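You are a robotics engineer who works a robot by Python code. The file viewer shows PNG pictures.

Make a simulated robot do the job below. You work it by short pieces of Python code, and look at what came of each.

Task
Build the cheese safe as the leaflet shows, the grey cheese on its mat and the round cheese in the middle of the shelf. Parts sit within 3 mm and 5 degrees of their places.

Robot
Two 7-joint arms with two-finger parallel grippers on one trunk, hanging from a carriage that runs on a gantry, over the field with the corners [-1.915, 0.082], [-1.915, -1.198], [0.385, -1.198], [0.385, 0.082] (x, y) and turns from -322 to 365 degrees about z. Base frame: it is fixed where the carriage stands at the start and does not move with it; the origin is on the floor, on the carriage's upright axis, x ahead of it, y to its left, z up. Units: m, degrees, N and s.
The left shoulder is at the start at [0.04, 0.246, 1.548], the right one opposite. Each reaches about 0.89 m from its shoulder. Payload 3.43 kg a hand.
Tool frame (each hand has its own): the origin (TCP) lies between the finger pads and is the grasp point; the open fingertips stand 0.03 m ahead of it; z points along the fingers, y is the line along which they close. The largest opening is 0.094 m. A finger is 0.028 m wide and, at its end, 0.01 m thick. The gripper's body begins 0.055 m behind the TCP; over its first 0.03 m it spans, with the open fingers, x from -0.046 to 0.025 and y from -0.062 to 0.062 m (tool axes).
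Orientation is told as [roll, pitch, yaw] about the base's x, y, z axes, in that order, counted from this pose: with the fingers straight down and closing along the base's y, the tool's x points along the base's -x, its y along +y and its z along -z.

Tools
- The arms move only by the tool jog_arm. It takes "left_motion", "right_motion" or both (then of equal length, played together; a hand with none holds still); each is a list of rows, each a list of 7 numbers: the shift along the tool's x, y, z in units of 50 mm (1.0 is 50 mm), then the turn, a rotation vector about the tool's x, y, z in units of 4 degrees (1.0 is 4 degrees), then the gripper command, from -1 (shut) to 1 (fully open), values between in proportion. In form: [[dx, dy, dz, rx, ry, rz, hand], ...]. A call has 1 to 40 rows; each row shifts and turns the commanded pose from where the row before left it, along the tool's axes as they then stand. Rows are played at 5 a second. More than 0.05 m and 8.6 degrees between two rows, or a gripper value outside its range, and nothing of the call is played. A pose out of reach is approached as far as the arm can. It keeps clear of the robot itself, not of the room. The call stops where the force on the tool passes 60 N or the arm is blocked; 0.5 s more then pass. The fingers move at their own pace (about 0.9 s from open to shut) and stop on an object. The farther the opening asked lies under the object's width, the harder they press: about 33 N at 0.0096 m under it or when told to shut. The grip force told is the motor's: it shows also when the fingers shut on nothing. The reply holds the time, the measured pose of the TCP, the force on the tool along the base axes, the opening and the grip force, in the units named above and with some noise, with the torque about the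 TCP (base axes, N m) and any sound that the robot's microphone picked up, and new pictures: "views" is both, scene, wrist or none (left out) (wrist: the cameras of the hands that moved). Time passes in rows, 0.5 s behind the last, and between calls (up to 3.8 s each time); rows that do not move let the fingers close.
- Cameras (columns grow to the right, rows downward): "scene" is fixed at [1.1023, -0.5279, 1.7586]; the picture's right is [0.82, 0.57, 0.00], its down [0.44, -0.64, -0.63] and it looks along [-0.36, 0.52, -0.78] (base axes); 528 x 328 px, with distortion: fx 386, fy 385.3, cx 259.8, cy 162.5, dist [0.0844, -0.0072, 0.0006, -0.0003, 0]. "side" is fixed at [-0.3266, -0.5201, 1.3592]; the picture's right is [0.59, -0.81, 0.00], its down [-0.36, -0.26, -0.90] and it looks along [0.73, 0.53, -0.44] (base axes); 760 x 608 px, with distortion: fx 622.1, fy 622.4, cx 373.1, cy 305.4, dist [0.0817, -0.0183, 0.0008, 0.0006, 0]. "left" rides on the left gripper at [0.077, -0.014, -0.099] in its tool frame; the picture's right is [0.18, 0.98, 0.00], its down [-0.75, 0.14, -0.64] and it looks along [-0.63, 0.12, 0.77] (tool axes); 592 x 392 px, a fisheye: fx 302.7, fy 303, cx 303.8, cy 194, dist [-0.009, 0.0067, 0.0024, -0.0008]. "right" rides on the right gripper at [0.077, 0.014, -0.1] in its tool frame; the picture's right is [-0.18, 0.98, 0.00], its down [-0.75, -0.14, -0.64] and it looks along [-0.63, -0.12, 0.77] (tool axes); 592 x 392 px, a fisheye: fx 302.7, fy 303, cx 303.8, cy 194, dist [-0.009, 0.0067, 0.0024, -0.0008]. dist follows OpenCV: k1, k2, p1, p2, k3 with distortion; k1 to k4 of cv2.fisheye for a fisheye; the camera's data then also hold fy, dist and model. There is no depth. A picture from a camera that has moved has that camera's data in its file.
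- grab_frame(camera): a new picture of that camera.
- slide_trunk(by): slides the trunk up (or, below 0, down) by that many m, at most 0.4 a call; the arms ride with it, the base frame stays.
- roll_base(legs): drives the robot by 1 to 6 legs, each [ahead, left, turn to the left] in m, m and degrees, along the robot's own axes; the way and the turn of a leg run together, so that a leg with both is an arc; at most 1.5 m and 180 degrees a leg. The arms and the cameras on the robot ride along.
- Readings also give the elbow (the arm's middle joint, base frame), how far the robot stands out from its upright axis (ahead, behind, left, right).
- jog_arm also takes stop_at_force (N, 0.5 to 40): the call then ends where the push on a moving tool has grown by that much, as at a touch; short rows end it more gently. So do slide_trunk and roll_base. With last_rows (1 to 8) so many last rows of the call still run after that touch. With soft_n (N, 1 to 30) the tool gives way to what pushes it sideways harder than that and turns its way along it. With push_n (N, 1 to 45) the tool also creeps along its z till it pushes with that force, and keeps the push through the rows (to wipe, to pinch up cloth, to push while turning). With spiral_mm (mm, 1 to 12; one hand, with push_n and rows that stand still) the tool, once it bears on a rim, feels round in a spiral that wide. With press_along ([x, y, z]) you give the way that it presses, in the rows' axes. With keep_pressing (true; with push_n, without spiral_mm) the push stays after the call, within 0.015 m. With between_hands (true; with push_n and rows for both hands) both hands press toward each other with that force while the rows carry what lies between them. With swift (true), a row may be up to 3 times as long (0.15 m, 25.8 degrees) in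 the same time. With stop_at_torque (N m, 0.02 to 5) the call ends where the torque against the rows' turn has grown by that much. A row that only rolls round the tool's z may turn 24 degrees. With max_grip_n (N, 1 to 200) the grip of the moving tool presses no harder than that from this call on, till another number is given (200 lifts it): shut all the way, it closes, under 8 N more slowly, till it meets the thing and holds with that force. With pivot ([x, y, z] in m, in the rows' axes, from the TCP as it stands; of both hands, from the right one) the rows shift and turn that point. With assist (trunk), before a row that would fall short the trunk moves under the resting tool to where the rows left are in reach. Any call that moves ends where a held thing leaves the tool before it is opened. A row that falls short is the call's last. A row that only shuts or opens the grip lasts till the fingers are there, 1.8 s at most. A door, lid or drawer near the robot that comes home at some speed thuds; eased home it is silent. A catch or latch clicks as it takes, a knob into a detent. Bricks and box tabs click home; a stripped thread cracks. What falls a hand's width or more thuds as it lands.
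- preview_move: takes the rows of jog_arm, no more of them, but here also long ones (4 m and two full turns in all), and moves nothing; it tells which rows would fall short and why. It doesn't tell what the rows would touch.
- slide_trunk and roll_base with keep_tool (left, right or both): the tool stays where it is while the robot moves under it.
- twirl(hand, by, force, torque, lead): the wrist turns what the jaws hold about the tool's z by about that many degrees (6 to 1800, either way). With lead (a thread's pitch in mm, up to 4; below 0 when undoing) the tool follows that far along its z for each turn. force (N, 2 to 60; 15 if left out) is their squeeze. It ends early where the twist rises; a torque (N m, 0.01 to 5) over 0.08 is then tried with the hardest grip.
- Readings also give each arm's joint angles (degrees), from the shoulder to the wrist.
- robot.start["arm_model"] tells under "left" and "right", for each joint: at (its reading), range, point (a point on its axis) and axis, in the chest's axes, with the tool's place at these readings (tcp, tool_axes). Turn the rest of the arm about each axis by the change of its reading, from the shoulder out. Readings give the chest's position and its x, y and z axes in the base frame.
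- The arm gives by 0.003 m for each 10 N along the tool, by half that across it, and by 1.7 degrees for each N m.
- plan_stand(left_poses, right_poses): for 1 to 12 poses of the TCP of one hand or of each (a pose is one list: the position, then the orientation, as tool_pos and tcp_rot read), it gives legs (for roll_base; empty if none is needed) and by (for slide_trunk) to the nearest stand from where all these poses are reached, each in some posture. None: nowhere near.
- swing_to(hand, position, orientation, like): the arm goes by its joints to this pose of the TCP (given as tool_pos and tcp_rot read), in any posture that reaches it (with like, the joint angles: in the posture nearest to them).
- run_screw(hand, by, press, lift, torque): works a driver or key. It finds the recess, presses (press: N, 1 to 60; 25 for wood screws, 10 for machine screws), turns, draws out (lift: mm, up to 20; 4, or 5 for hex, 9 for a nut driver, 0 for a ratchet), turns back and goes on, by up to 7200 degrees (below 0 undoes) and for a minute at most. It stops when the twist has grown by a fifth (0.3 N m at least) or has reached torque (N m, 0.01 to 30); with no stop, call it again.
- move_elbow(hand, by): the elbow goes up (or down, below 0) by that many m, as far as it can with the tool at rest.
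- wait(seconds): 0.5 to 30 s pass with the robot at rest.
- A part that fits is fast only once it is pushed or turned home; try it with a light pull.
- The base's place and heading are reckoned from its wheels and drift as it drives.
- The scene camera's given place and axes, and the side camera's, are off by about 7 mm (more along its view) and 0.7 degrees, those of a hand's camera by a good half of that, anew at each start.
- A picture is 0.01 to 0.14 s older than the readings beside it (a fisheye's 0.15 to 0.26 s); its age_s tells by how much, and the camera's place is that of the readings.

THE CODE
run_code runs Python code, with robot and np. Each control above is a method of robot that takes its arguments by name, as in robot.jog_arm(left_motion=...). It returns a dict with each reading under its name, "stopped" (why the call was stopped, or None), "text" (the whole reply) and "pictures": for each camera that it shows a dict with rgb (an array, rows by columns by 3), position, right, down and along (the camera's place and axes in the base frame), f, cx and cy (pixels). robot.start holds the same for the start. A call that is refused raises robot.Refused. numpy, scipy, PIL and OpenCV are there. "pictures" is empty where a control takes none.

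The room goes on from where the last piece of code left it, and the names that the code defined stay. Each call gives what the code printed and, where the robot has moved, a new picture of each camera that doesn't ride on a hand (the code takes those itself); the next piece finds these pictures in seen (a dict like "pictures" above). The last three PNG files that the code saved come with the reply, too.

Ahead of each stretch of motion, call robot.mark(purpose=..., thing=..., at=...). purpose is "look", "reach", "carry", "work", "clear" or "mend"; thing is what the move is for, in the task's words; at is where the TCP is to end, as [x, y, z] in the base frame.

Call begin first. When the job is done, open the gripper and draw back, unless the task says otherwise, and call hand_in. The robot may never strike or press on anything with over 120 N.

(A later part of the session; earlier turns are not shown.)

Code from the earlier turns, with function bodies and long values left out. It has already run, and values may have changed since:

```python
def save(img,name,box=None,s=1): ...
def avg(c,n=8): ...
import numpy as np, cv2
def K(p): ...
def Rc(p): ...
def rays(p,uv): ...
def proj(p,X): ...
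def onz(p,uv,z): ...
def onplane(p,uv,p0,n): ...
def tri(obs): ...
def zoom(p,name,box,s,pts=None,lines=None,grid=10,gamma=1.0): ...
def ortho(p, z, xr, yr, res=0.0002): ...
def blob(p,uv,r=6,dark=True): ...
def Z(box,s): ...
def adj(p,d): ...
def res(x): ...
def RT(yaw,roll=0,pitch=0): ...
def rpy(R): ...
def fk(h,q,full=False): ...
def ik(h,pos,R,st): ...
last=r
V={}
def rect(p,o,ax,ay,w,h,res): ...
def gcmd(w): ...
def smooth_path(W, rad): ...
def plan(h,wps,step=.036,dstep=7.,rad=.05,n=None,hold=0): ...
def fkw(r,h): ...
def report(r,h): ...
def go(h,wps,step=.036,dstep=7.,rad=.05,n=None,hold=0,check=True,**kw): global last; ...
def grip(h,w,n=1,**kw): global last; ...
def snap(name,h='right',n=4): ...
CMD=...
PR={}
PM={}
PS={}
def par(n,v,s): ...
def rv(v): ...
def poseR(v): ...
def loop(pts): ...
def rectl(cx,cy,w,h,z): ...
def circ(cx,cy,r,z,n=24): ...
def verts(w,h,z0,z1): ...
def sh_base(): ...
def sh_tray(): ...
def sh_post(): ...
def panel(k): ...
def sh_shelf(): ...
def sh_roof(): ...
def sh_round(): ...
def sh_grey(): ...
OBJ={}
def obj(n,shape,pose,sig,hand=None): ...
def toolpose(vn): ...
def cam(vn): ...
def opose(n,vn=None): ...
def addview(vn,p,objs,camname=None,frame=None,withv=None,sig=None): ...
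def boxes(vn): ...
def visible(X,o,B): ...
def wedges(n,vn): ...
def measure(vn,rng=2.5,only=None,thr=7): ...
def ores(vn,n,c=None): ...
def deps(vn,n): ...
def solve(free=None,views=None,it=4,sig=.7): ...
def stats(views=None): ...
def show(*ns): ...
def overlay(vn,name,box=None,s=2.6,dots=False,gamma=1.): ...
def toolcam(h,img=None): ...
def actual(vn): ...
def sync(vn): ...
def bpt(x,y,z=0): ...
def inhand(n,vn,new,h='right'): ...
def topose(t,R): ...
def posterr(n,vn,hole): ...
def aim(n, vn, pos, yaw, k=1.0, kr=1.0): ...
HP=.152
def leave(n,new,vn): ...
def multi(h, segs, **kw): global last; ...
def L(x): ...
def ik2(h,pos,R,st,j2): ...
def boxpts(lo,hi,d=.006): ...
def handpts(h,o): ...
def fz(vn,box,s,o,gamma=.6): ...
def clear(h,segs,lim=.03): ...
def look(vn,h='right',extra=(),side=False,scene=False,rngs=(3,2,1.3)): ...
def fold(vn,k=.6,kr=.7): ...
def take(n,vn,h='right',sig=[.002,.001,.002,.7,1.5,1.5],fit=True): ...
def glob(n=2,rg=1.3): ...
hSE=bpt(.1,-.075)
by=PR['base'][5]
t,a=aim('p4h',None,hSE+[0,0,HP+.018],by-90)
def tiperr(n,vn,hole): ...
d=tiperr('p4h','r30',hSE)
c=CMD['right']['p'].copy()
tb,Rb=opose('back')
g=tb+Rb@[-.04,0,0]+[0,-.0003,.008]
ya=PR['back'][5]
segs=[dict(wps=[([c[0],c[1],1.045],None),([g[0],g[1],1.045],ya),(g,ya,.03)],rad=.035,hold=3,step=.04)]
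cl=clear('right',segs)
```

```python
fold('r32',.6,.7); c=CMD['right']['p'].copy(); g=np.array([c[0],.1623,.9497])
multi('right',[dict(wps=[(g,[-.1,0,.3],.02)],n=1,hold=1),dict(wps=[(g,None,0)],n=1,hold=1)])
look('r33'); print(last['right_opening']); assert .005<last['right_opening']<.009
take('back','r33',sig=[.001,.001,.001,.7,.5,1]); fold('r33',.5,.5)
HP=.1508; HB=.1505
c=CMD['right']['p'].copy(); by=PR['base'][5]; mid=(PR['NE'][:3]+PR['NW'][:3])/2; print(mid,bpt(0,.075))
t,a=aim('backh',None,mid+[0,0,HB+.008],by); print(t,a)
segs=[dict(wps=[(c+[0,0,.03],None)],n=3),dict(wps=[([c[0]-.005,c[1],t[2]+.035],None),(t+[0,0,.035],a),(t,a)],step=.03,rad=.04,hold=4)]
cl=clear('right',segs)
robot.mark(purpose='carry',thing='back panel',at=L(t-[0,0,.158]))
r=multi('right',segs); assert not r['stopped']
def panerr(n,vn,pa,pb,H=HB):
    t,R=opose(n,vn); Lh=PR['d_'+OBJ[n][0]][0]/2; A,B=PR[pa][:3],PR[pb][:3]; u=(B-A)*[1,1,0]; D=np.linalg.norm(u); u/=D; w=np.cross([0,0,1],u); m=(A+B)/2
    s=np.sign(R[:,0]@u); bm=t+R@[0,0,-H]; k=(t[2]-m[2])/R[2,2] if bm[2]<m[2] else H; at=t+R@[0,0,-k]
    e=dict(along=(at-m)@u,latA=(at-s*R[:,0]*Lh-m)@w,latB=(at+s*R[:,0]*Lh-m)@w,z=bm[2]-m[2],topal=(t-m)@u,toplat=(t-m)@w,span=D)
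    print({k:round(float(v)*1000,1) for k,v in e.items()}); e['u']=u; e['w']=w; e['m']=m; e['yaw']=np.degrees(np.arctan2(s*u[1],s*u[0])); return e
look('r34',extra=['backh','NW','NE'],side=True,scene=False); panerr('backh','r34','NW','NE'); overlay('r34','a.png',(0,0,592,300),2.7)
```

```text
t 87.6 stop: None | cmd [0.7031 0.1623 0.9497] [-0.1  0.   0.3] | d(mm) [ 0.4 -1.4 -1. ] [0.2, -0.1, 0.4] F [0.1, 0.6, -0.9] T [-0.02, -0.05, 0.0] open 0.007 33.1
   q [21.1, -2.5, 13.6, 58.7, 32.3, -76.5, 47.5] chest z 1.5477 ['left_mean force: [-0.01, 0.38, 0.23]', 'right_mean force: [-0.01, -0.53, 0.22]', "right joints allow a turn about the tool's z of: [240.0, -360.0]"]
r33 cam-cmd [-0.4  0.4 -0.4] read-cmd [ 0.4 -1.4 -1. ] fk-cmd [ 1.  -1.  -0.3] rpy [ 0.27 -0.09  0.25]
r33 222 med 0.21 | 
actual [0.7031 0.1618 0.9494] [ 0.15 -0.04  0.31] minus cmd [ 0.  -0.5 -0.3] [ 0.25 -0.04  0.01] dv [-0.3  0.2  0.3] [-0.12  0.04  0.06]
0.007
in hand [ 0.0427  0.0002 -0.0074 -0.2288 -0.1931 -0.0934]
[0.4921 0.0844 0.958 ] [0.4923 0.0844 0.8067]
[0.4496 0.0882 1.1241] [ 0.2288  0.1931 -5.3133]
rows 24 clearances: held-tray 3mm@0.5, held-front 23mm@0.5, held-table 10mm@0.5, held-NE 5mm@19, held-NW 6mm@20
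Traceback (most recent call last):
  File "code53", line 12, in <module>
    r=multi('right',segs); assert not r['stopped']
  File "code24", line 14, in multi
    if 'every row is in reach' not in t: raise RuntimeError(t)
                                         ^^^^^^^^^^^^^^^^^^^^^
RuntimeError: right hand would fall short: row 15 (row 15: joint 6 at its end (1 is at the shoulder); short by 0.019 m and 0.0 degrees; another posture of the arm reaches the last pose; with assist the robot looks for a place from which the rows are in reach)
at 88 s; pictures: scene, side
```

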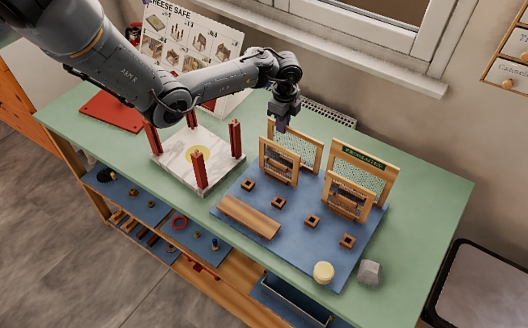

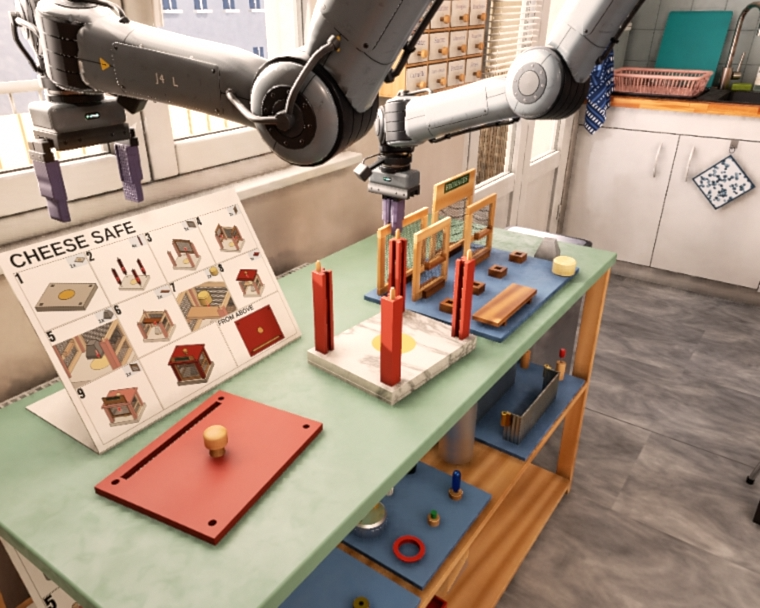

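```python
w=rv([0,0,np.radians(by)])[:,1]
segs=[dict(wps=[(c+[0,0,.03],None)],n=3),dict(wps=[(c+[-.01,0,.06],None),(t+w*.065+[0,0,.002],a),(t+w*.022,a)],step=.03,rad=.03,hold=3)]
cl=clear('right',segs)
robot.mark(purpose='carry',thing='back panel',at=L(t-[0,0,.158]))
r=multi('right',segs); assert not r['stopped']
def panerr(n,vn,pa,pb,H=HB):
    t,R=opose(n,vn); Lh=PR['d_'+OBJ[n][0]][0]/2; A,B=PR[pa][:3],PR[pb][:3]; u=(B-A)*[1,1,0]; D=np.linalg.norm(u); u/=D; w=np.cross([0,0,1],u); m=(A+B)/2
    s=np.sign(R[:,0]@u); bm=t+R@[0,0,-H]; k=(t[2]-m[2])/R[2,2] if bm[2]<m[2] else H; at=t+R@[0,0,-k]
    e=dict(along=(at-m)@u,latA=(at-s*R[:,0]*Lh-m)@w,latB=(at+s*R[:,0]*Lh-m)@w,z=bm[2]-m[2],topal=(t-m)@u,toplat=(t-m)@w,span=D)
    print({k:round(float(v)*1000,1) for k,v in e.items()}); e['u']=u; e['w']=w; e['m']=m; e['yaw']=np.degrees(np.arctan2(s*u[1],s*u[0])); return e
look('r34',extra=['backh','NW','NE'],side=True,scene=False); panerr('backh','r34','NW','NE'); overlay('r34','a.png',(0,0,592,300),2.7); overlay('r34s','b.png',(290,140,430,300),7)
```

```text
rows 19 clearances: held-tray 3mm@0.5, held-front 23mm@0.5, held-table 10mm@0.5, held-NE 10mm@16, held-NW 10mm@16
t 91.8 stop: None | cmd [0.4516 0.1101 1.1241] [ 0.2288  0.1931 -5.3133] | d(mm) [-0.  -2.2  1.5] [0.3, 0.1, -5.3] F [0.6, 1.0, -0.8] T [0.0, 0.02, 0.01] open 0.007 33.3
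   q [22.9, 6.7, -44.5, 92.0, 56.7, -114.7, 83.5] chest z 1.5475 ['left_mean force: [-0.29, -0.01, -0.08]', 'right_mean force: [0.01, 0.11, -0.81]', "right joints allow a turn about the tool's z of: [90.0, -80.0]"]
r34 cam-cmd [ 0.6 -0.  -0.5] read-cmd [-0.  -2.2  1.5] fk-cmd [ 1.1 -2.2  0.6] rpy [ 0.37  0.19 -5.35]
r34 372 med 0.24 | r34s 958 med 0.12 | 
actual [0.452  0.1079 1.1253] [ 0.27  0.2  -5.3 ] minus cmd [ 0.4 -2.2  1.3] [0.04 0.01 0.02] dv [-0.2 -0.7  0.7] [-0.09  0.02  0.06]
backh [ 0.0428  0.0001 -0.0075  0.086   0.0636  0.1257] +- [0.0001 0.0002 0.0004 0.1003 0.1018 0.1278]
NW [ 0.393   0.0942  0.958  -0.1314 -0.0374 86.6618] +- [0.0002 0.0002 0.0002 0.0906 0.0953 0.5181]
NE [ 0.5918  0.0753  0.9578 -0.0033 -0.0497 -4.9342] +- [0.0001 0.0001 0.0001 0.038  0.034  0.1254]
{'along': -0.3, 'latA': 20.0, 'latB': 20.8, 'z': 9.3, 'topal': 0.4, 'toplat': 19.5, 'span': 199.7}
at 92 s; pictures: scene, side, a.png, b.png
```

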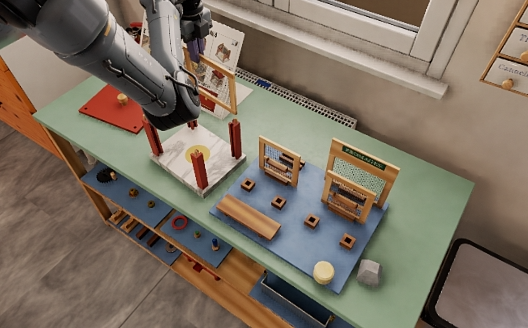

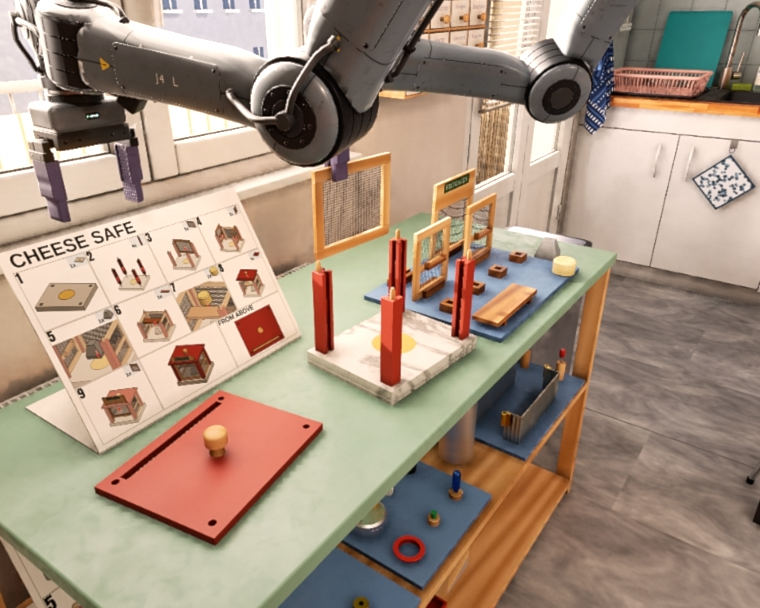

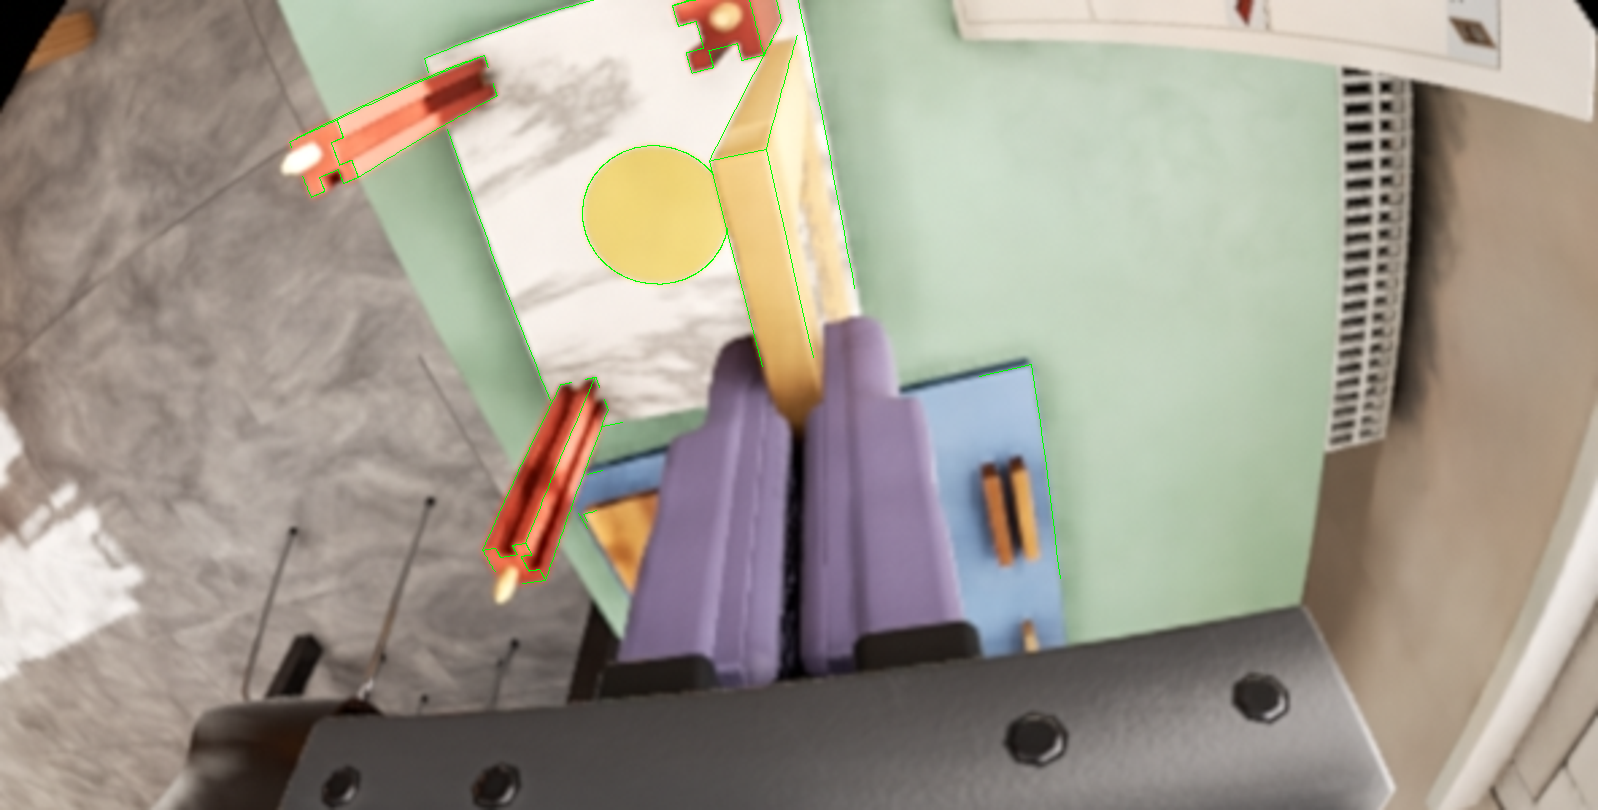

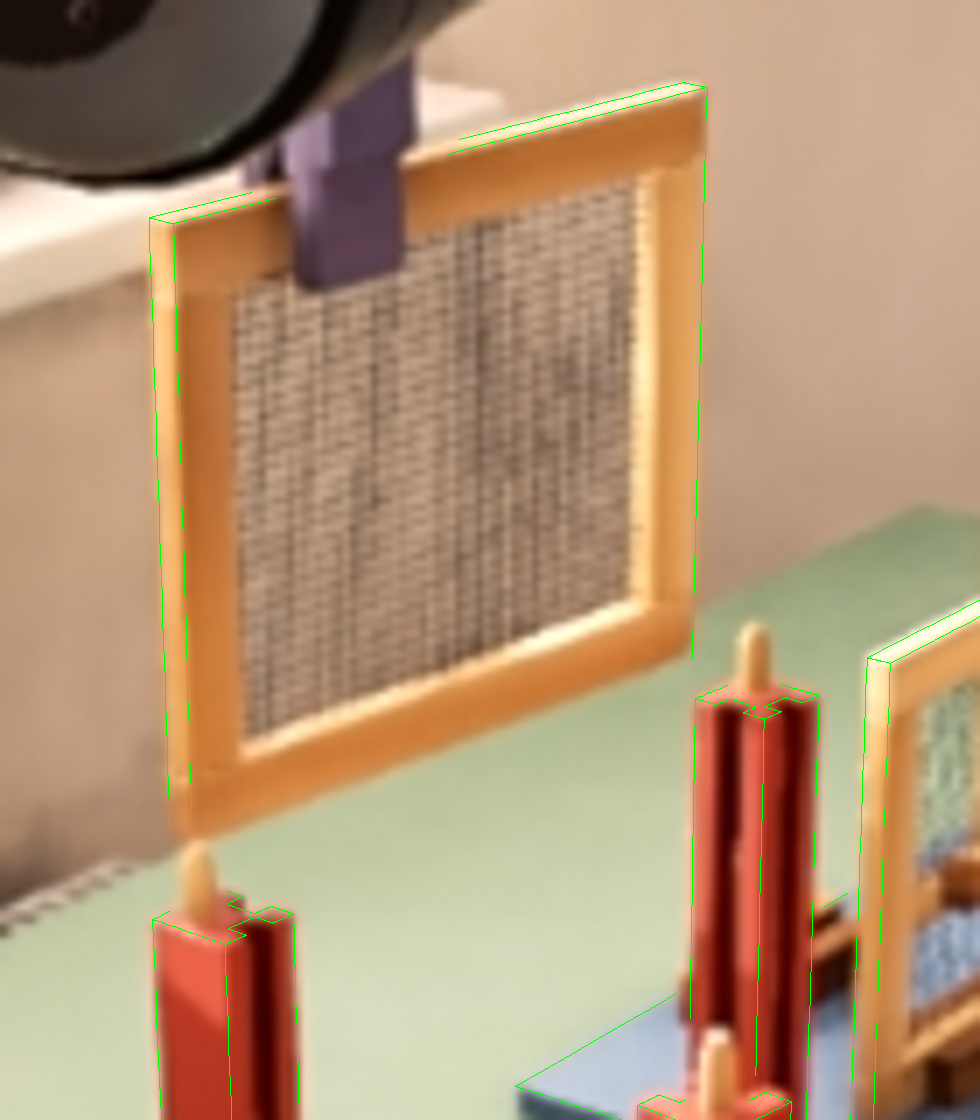

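```python
e=panerr('backh','r34','NW','NE'); fold('r34',.65,.5)
t,a=aim('backh',None,e['m']+[0,0,HB+.003],e['yaw']); a=CMD['right']['a']+.7*(a-CMD['right']['a'])
multi('right',[dict(wps=[(t,a)],step=.012,hold=3)])
look('r35',extra=['backh','NW','NE'],side=True,scene=False); e=panerr('backh','r35','NW','NE'); overlay('r35','a.png',(240,0,340,80),12); overlay('r35s','b.png',(300,210,420,290),10)
```

```text
{'along': -0.3, 'latA': 20.0, 'latB': 20.8, 'z': 9.3, 'topal': 0.4, 'toplat': 19.5, 'span': 199.7}
t 93.3 stop: None | cmd [0.4498 0.0888 1.1188] [ 0.015   0.0145 -5.4693] | d(mm) [ 1.4  1.4 -0.5] [-0.2, -0.1, -5.4] F [0.3, 0.5, -1.1] T [0.03, 0.0, -0.02] open 0.007 33.1
   q [20.2, 7.4, -44.7, 95.1, 53.6, -114.1, 87.3] chest z 1.5476 ['left_mean force: [0.13, -0.18, 0.54]', 'right_mean force: [-0.04, -0.15, -0.69]', "right joints allow a turn about the tool's z of: [80.0, -90.0]"]
r35 cam-cmd [ 0.1  2.1 -0.4] read-cmd [ 1.4  1.4 -0.5] fk-cmd [0.7 2.1 0.6] rpy [-0.06 -0.08 -5.37]
r35 333 med 0.22 | r35s 963 med 0.12 | 
actual [0.45   0.0903 1.119 ] [-0.09 -0.03 -5.32] minus cmd [0.2 1.6 0.2] [-0.11 -0.05  0.15] dv [-0.5 -0.3  0.3] [-0.03  0.05  0.05]
backh [ 0.0428  0.0002 -0.0074  0.0154  0.0096  0.2094] +- [0.0001 0.0001 0.0002 0.0713 0.0699 0.0898]
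NW [ 0.393   0.0942  0.9579 -0.1651 -0.0344 86.7894] +- [0.0001 0.0001 0.0002 0.0701 0.0739 0.4639]
NE [ 0.5918  0.0753  0.9578 -0.0032 -0.0499 -4.9316] +- [0.0001 0.0001 0.0001 0.0379 0.034  0.1249]
{'along': 0.1, 'latA': 1.1, 'latB': 2.1, 'z': 3.3, 'topal': 0.1, 'toplat': 1.8, 'span': 199.7}
at 93 s; pictures: scene, side, a.png, b.png
```

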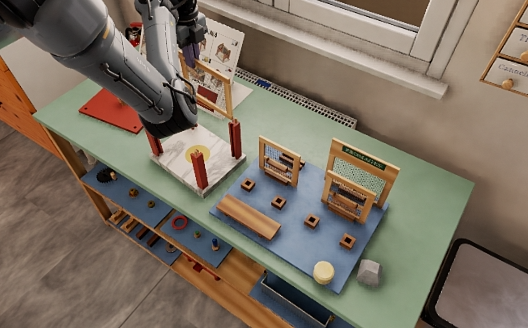

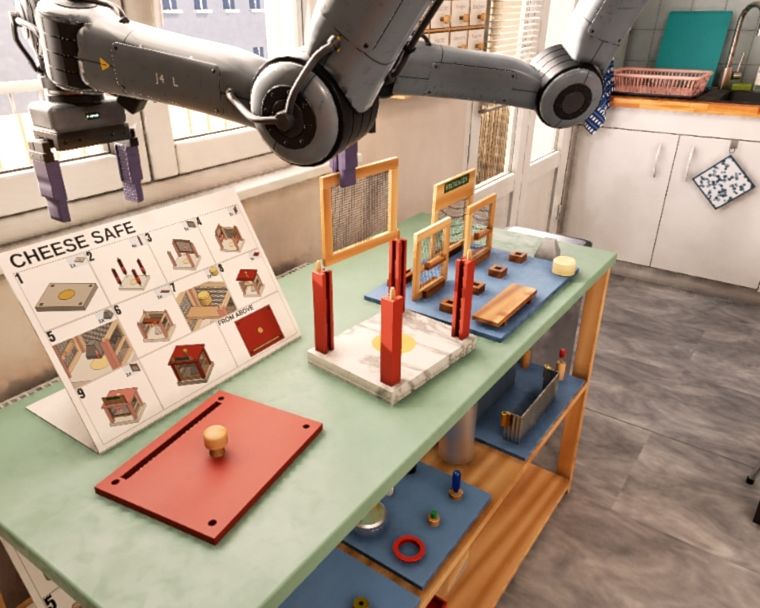

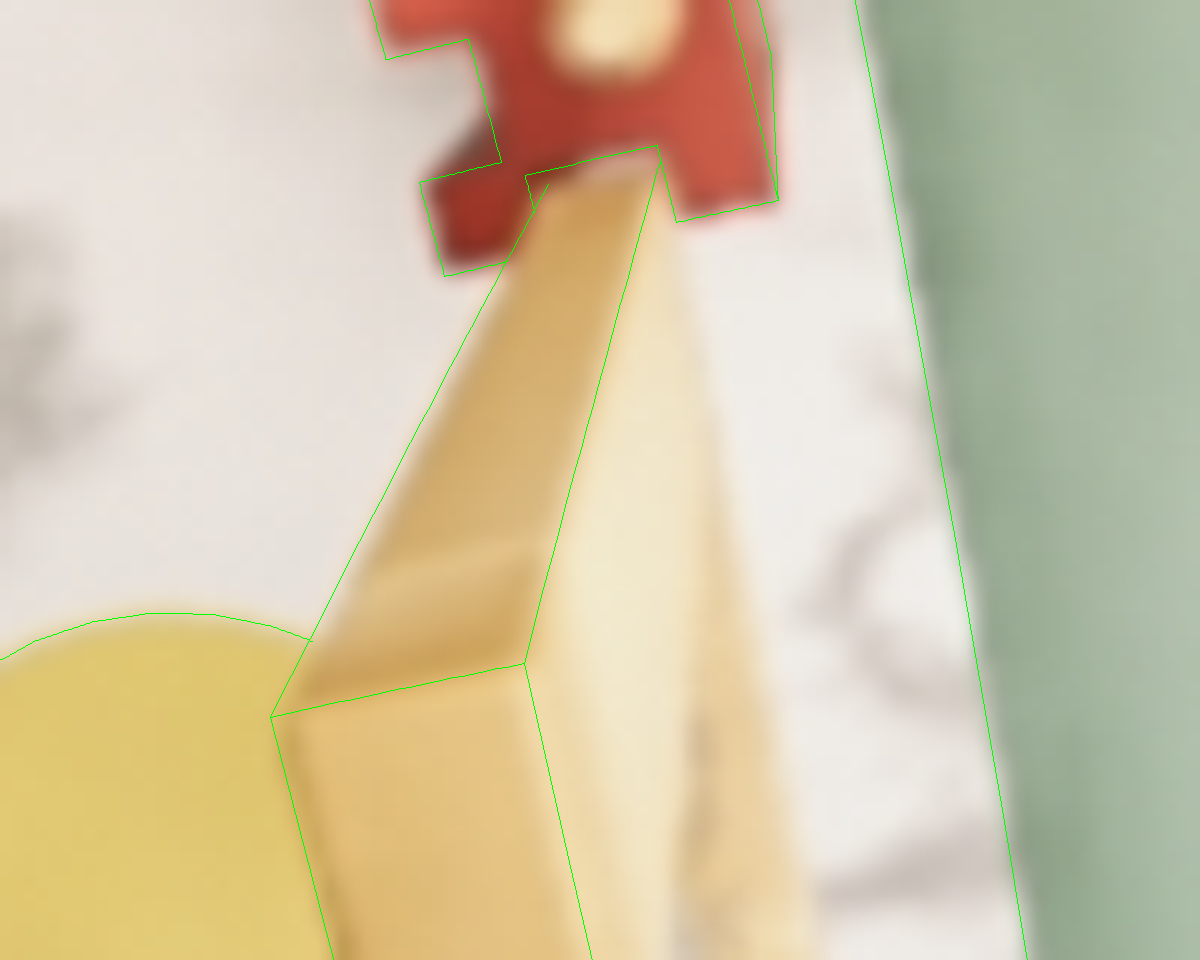

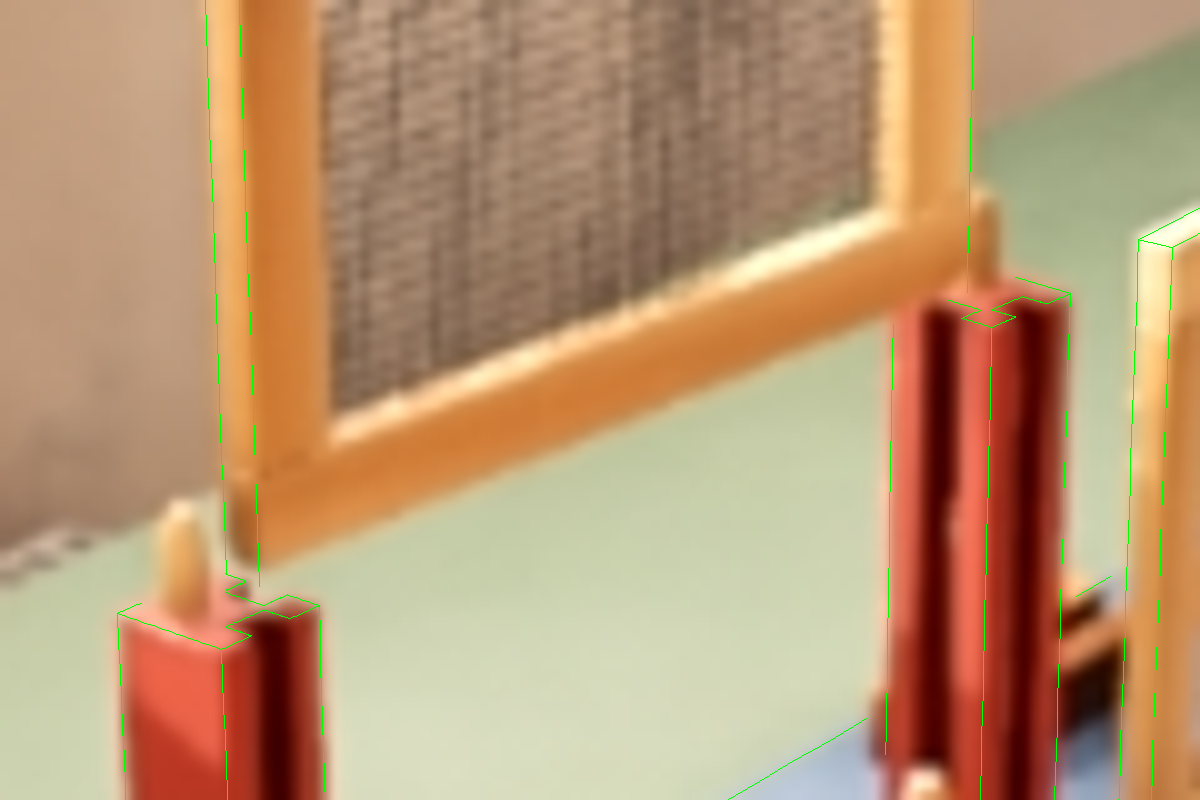

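```python
c=CMD['right']['p'].copy(); a=CMD['right']['a']+[0,0,-.18]; s=c-e['w']*.0011+[0,0,-.001]
multi('right',[dict(wps=[(s,a)],n=1,hold=1)])
look('r36',extra=['backh'],side=True); e=panerr('backh','r36','NW','NE')
if max(abs(e['latA']),abs(e['latB']),abs(e['along']))<.001:
    robot.mark(purpose='work',thing='back panel',at=L(s-[0,0,.153]))
    r=multi('right',[dict(wps=[(s+[0,0,-.025],a)],step=.005,hold=2)],stop_at_force=5)
    look('r37',side=True); e=panerr('backh','r37','NW','NE'); overlay('r37','a.png',(240,0,340,80),12); overlay('r37s','b.png',(300,210,420,300),10)
```

```text
t 93.9 stop: None | cmd [0.4497 0.0877 1.1178] [ 0.015   0.0145 -5.6493] | d(mm) [ 1.  -0.1 -0.6] [-0.1, 0.1, -5.8] F [0.1, 0.5, -1.6] T [0.02, 0.04, -0.02] open 0.007 32.5
   q [19.9, 7.5, -44.9, 95.2, 53.8, -114.0, 87.7] chest z 1.5476 ["right joints allow a turn about the tool's z of: [80.0, -90.0]"]
r36 cam-cmd [ 1.   2.7 -1.3] read-cmd [ 1.  -0.1 -0.6] fk-cmd [ 0.6  0.5 -0.7] rpy [ 0.   -0.07 -5.72]
r36 329 med 0.3 | r36s 965 med 0.12 | 
actual [0.4507 0.0893 1.1179] [-0.01 -0.06 -5.54] minus cmd [1.  1.6 0. ] [-0.03 -0.07  0.11] dv [0.1 0.5 0.9] [-0.01  0.01  0.17]
backh [ 0.0428  0.0002 -0.0075  0.0008  0.0339  0.1761] +- [0.0001 0.0001 0.0002 0.0579 0.0565 0.0735]
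{'along': 0.9, 'latA': 0.5, 'latB': 0.7, 'z': 2.1, 'topal': 0.8, 'toplat': 0.6, 'span': 199.7}
t 96.0 stop: None | cmd [0.4497 0.0877 1.0928] [ 0.015   0.0145 -5.6493] | d(mm) [0.8 0.7 0.4] [0.0, 0.1, -5.8] F [-0.6, 0.2, -2.0] T [0.05, 0.02, -0.02] open 0.007 33.4
   q [17.6, 5.4, -42.8, 92.0, 54.3, -109.5, 85.0] chest z 1.5476 ['left_mean force: [-0.05, 0.01, 0.14]', 'right_mean force: [-0.06, 0.22, -0.19]', "right joints allow a turn about the tool's z of: [100.0, -90.0]"]
r37 cam-cmd [ 0.6  2.2 -0.5] read-cmd [0.8 0.7 0.4] fk-cmd [ 1.4  1.  -0.2] rpy [-0.01  0.01 -5.74]
r37 337 med 0.23 | r37s 947 med 0.13 | 
actual [0.4506 0.0885 1.0931] [-0.07  0.03 -5.77] minus cmd [0.9 0.8 0.2] [-0.08  0.01 -0.12] dv [-0.1 -0.5  0.3] [-0.05  0.02 -0.03]
{'along': 0.6, 'latA': -0.3, 'latB': -0.8, 'z': -22.8, 'topal': 0.8, 'toplat': -0.4, 'span': 199.7}
at 96 s; pictures: scene, side, a.png, b.png
```

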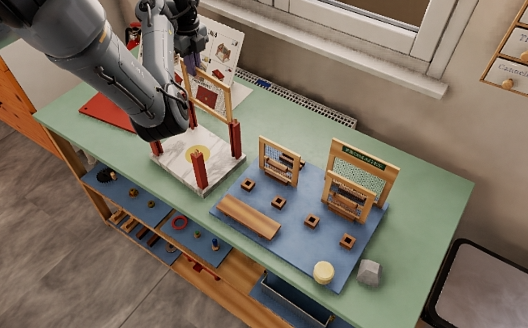

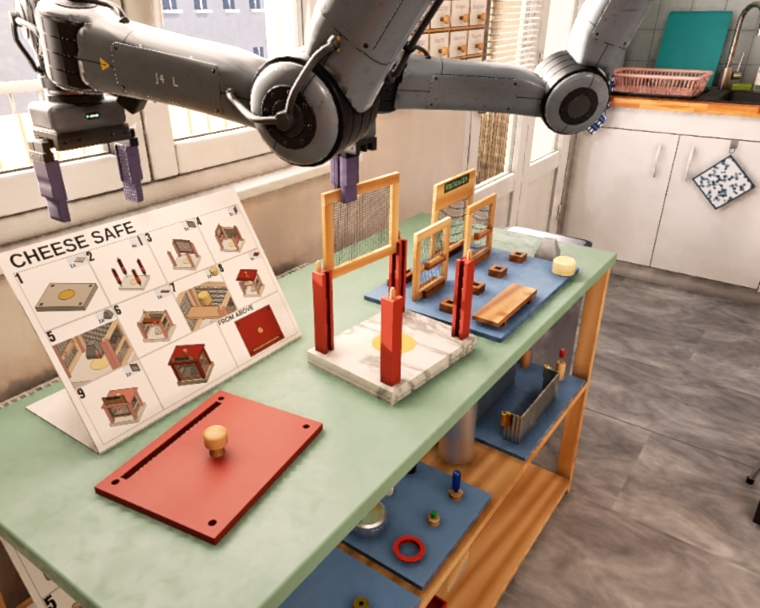

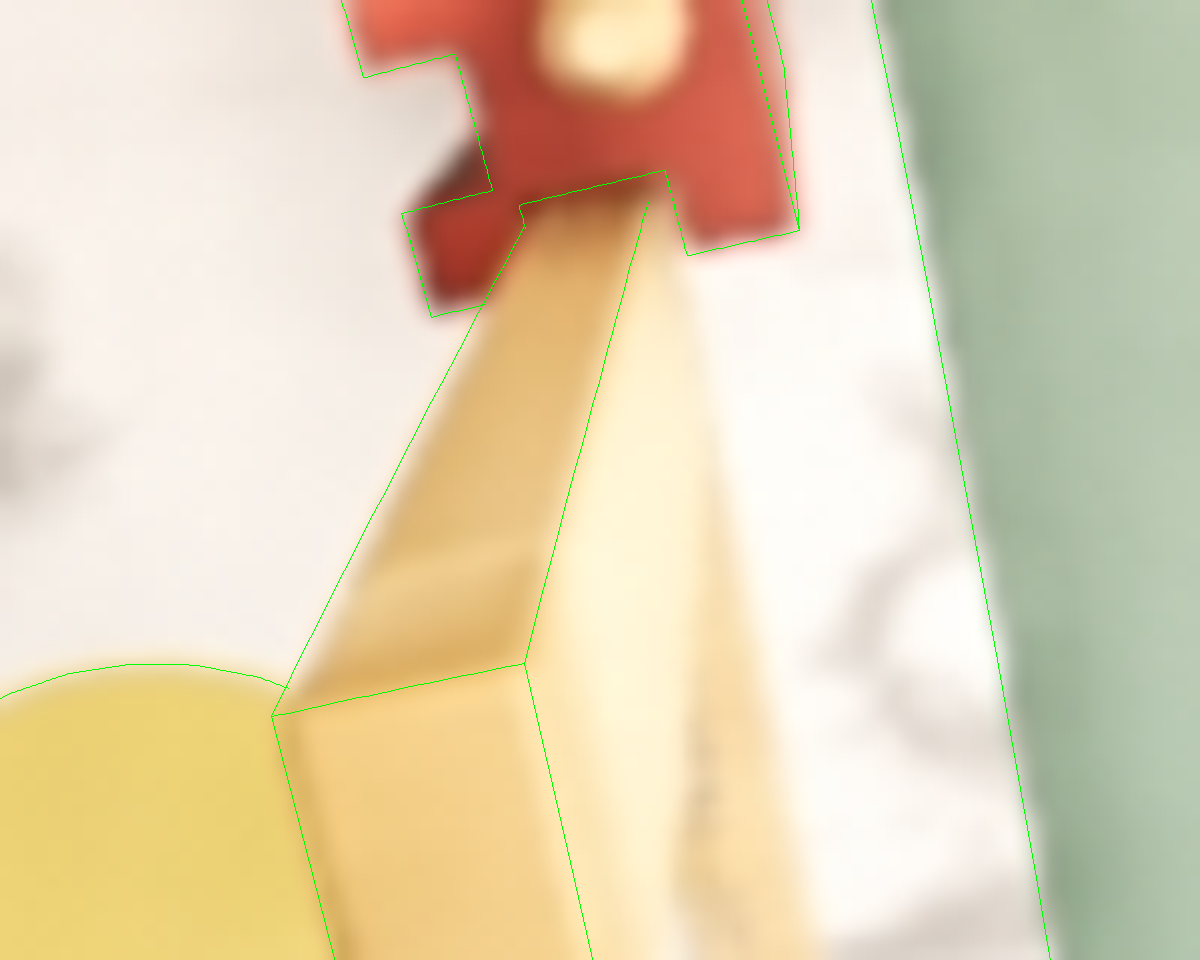

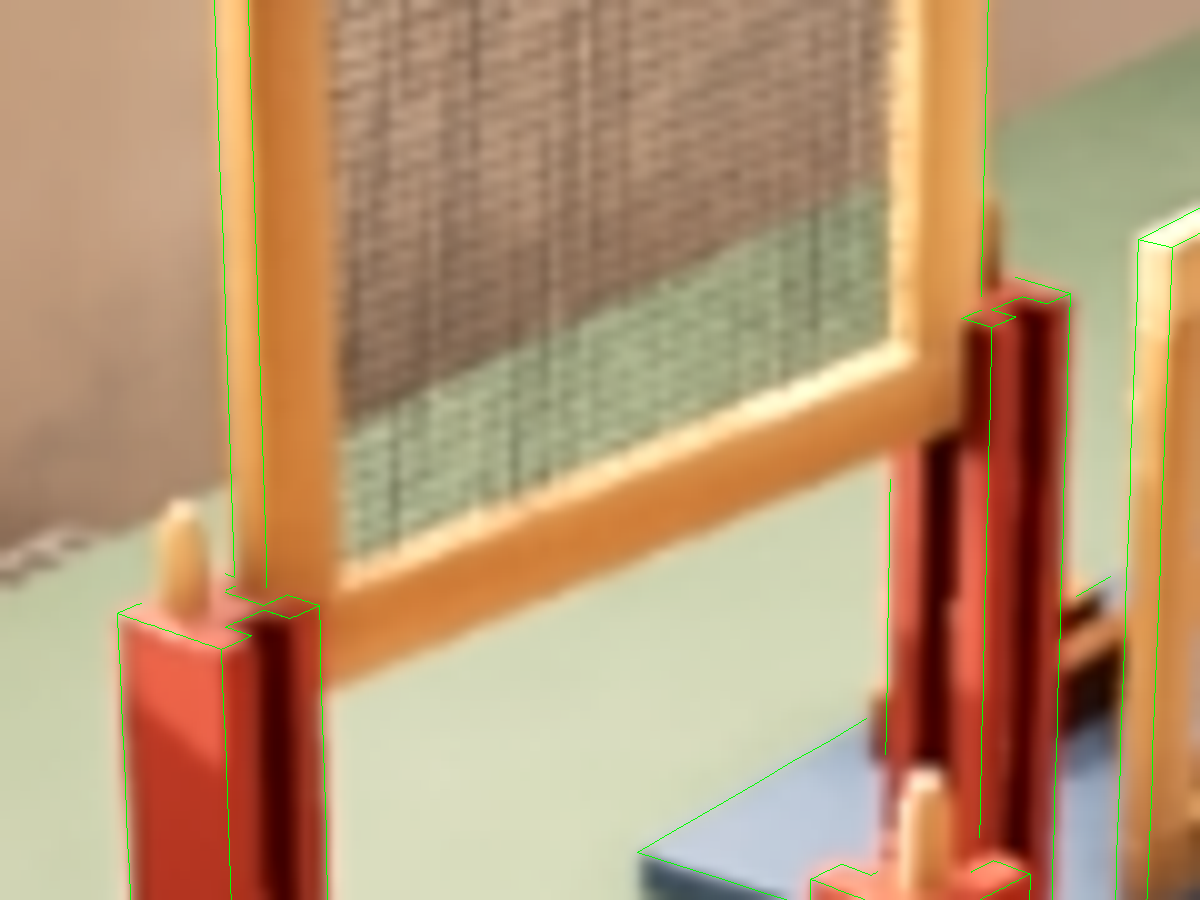

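```python
c=CMD['right']['p'].copy(); a=CMD['right']['a']+[0,0,.12]; rem=opose('backh','r37')[0][2]-HB-PR['base'][2]; print(rem)
r=multi('right',[dict(wps=[(c+[-.0004,.0002,-.02],a),(c+[-.0004,.0002,-rem-.0022],a)],step=.0055,hold=2)],stop_at_force=7)
look('r38',side=True); e=panerr('backh','r38','NW','NE'); print('top over base',opose('backh','r38')[0][2]-PR['base'][2]); overlay('r38','a.png',(0,0,592,300),2.7); overlay('r38s','b.png',(295,210,485,400),6)
```

```text
0.12830358420529409
t 102.8 stop: None | cmd [0.4493 0.0879 0.9623] [ 0.015   0.0145 -5.5293] | d(mm) [2.2 1.6 1.9] [0.0, 0.1, -5.8] F [-0.2, 0.0, 3.9] T [-0.05, -0.39, 0.01] open 0.007 33.1
   q [8.3, -6.9, -23.3, 74.0, 28.6, -83.6, 92.7] chest z 1.5481 ['left_mean force: [-0.18, 0.55, -0.35]', 'right_mean force: [0.17, 0.28, 2.49]', "right joints allow a turn about the tool's z of: [30.0, -360.0]"]
r38 cam-cmd [1.6 2.  0.6] read-cmd [2.2 1.6 1.9] fk-cmd [2.5 1.8 1.1] rpy [-0.12 -0.02 -5.74]
r38 319 med 0.34 | r38s 867 med 0.13 | 
actual [0.4508 0.0889 0.9634] [-0.13  0.05 -5.89] minus cmd [1.5 1.  1.1] [-0.15  0.03 -0.36] dv [-0.6 -0.8 -0.1] [-0.01  0.07 -0.15]
{'along': 1.0, 'latA': 0.4, 'latB': -0.5, 'z': -152.4, 'topal': 1.0, 'toplat': -0.0, 'span': 199.7}
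top over base 0.14916937455639157
at 103 s; pictures: scene, side, a.png, b.png
```

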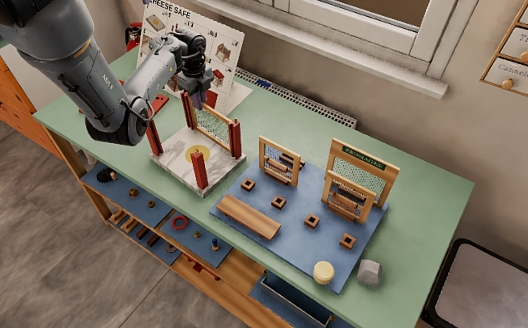

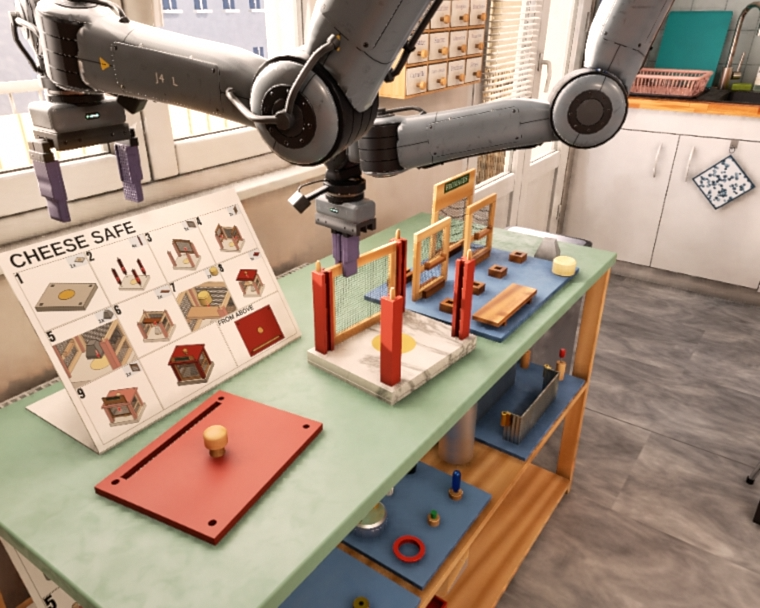

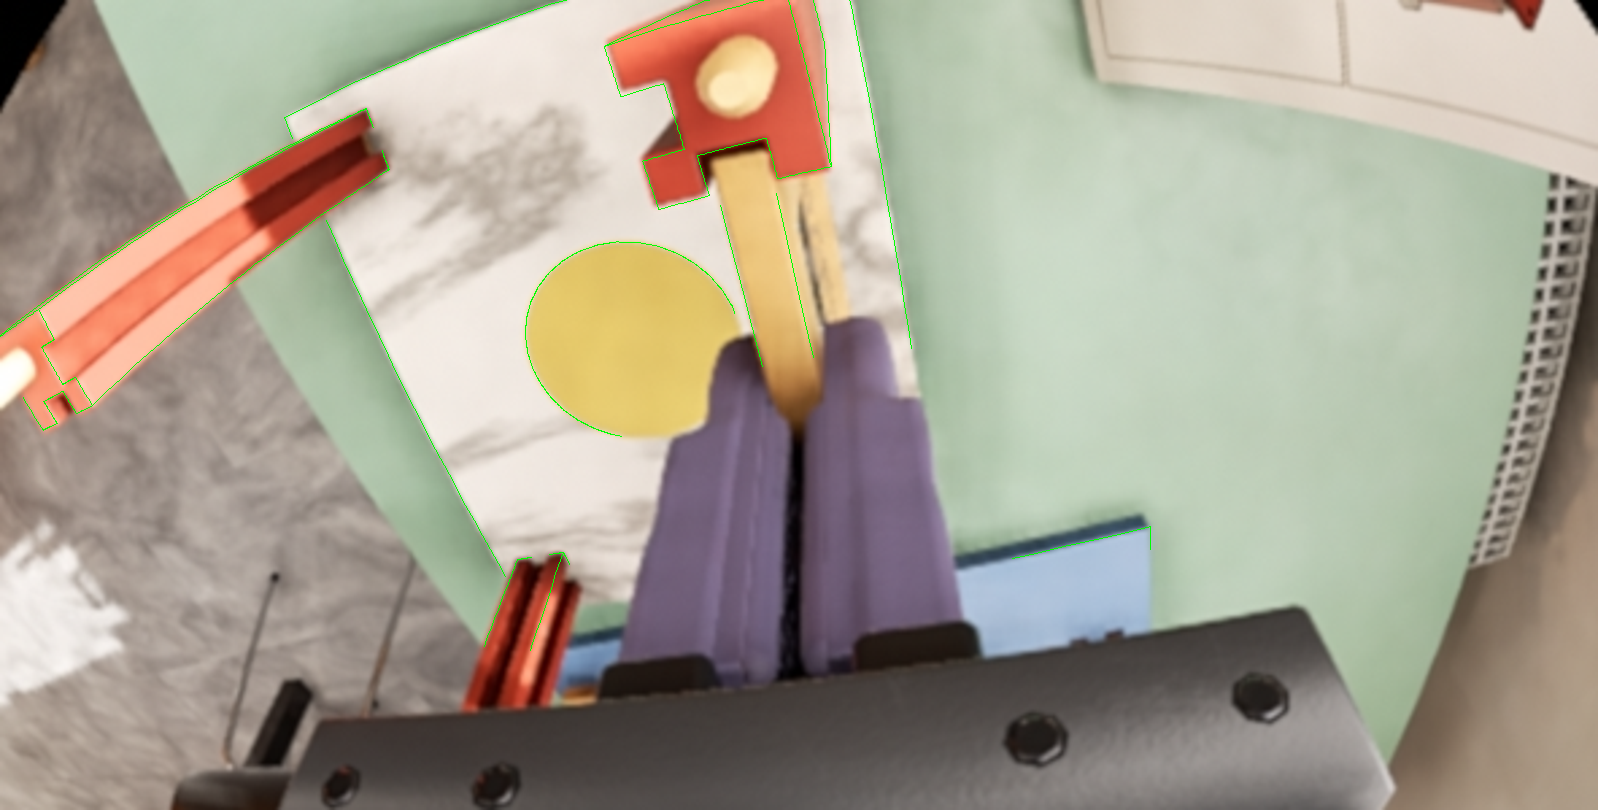

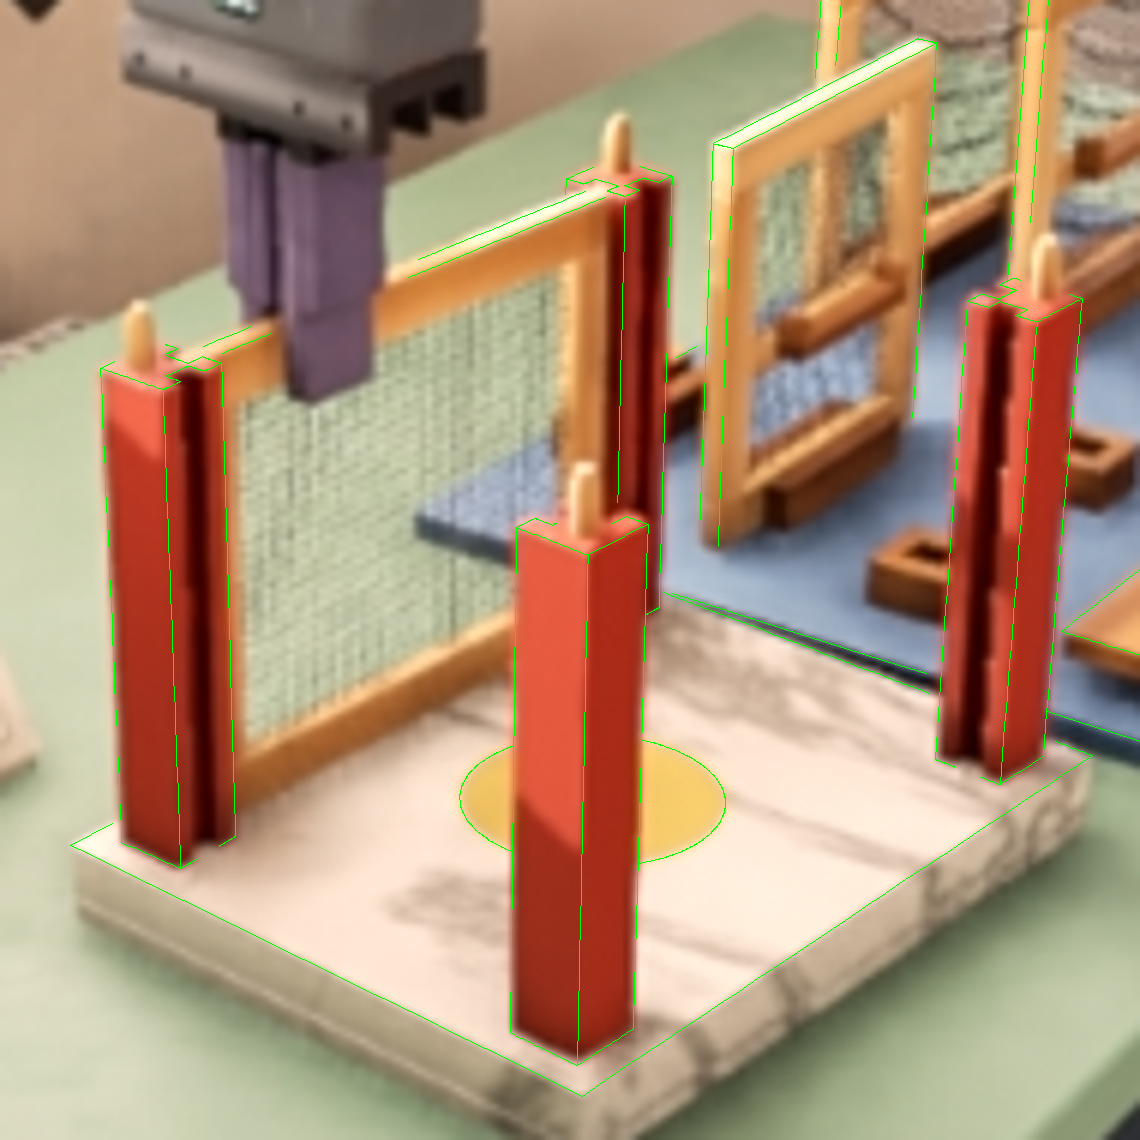

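```python
HB=.1492
leave('backh','backP','r38'); fold('r38',[.7,.7,.3],.6)
c=CMD['right']['p'].copy()
robot.mark(purpose='clear',thing='back panel',at=L([c[0],c[1],1.03]))
multi('right',[dict(wps=[(c+[0,0,.0008],None)],n=1),dict(wps=[(c+[0,0,.0008],None,.032)],n=1)])
tb,Rb=opose('s1'); g=tb+Rb@[-.018,0,0]+[0,-.0003,.008]; ya=PR['s1'][5]
segs=[dict(wps=[([c[0],c[1],1.035],None),([g[0],g[1],1.035],ya),(g,ya,.03)],rad=.035,hold=3,step=.04)]
cl=clear('right',segs); assert min(cl.values())>.007
robot.mark(purpose='reach',thing='left side panel',at=L(g))
multi('right',segs)
look('r39',extra=['s1','backP'],side=True,scene=True); panerr('backP','r39','NW','NE'); overlay('r39','a.png',(0,0,592,300),2.7)
```

```text
t 103.7 stop: None | cmd [0.4504 0.0886 0.9635] [-0.0738  0.0355 -5.7452] | d(mm) [ 0.8 -0.1 -0.8] [0.0, -0.1, -5.5] F [-0.6, 0.3, -0.8] T [-0.03, 0.01, -0.01] open 0.032 0.0
   q [8.2, -6.9, -23.2, 74.0, 28.4, -83.5, 92.5] chest z 1.548 ["right joints allow a turn about the tool's z of: [30.0, -360.0]"]
rows 16 clearances: hand-backP 12mm@0.5, hand-NE 27mm@7, hand-s1 11mm@12.5
t 107.1 stop: None | cmd [0.7221 0.087  0.9501] [ 0.      0.     -0.0074] | d(mm) [-1.5  1.  -0.5] [0.0, 0.0, 0.3] F [0.1, -0.7, 0.4] T [-0.01, 0.0, -0.02] open 0.032 0.0
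   q [6.0, -1.2, 14.0, 77.5, 19.9, -82.6, 57.5] chest z 1.5481 ['left_mean force: [0.29, -0.02, 0.18]', 'right_mean force: [0.02, 0.21, 0.07]', "right joints allow a turn about the tool's z of: [130.0, -360.0]"]
r39 cam-cmd [-2.8  2.4 -1.6] read-cmd [-1.5  1.  -0.5] fk-cmd [-0.8  1.2 -1.3] rpy [0.02 0.04 0.27]
r39 171 med 0.2 | r39s 813 med 0.12 | r39c 661 med 0.12 | 
actual [0.7211 0.0878 0.949 ] [0.01 0.09 0.29] minus cmd [-1.   0.8 -1.1] [0.01 0.09 0.3 ] dv [ 0.7 -0.7 -0. ] [-0.01  0.04  0.02]
s1 [ 0.74    0.0872  0.9422  0.0045 -0.0629 -0.003 ] +- [0.     0.     0.     0.0288 0.0284 0.023 ]
backP [ 0.4934  0.0853  0.9562  0.3804  0.2682 -4.8199] +- [0.002  0.001  0.0006 0.9665 0.6277 0.9135]
{'along': 1.0, 'latA': -0.4, 'latB': 1.6, 'z': -152.1, 'topal': 1.0, 'toplat': 0.6, 'span': 199.7}
at 107 s; pictures: scene, side, a.png
```

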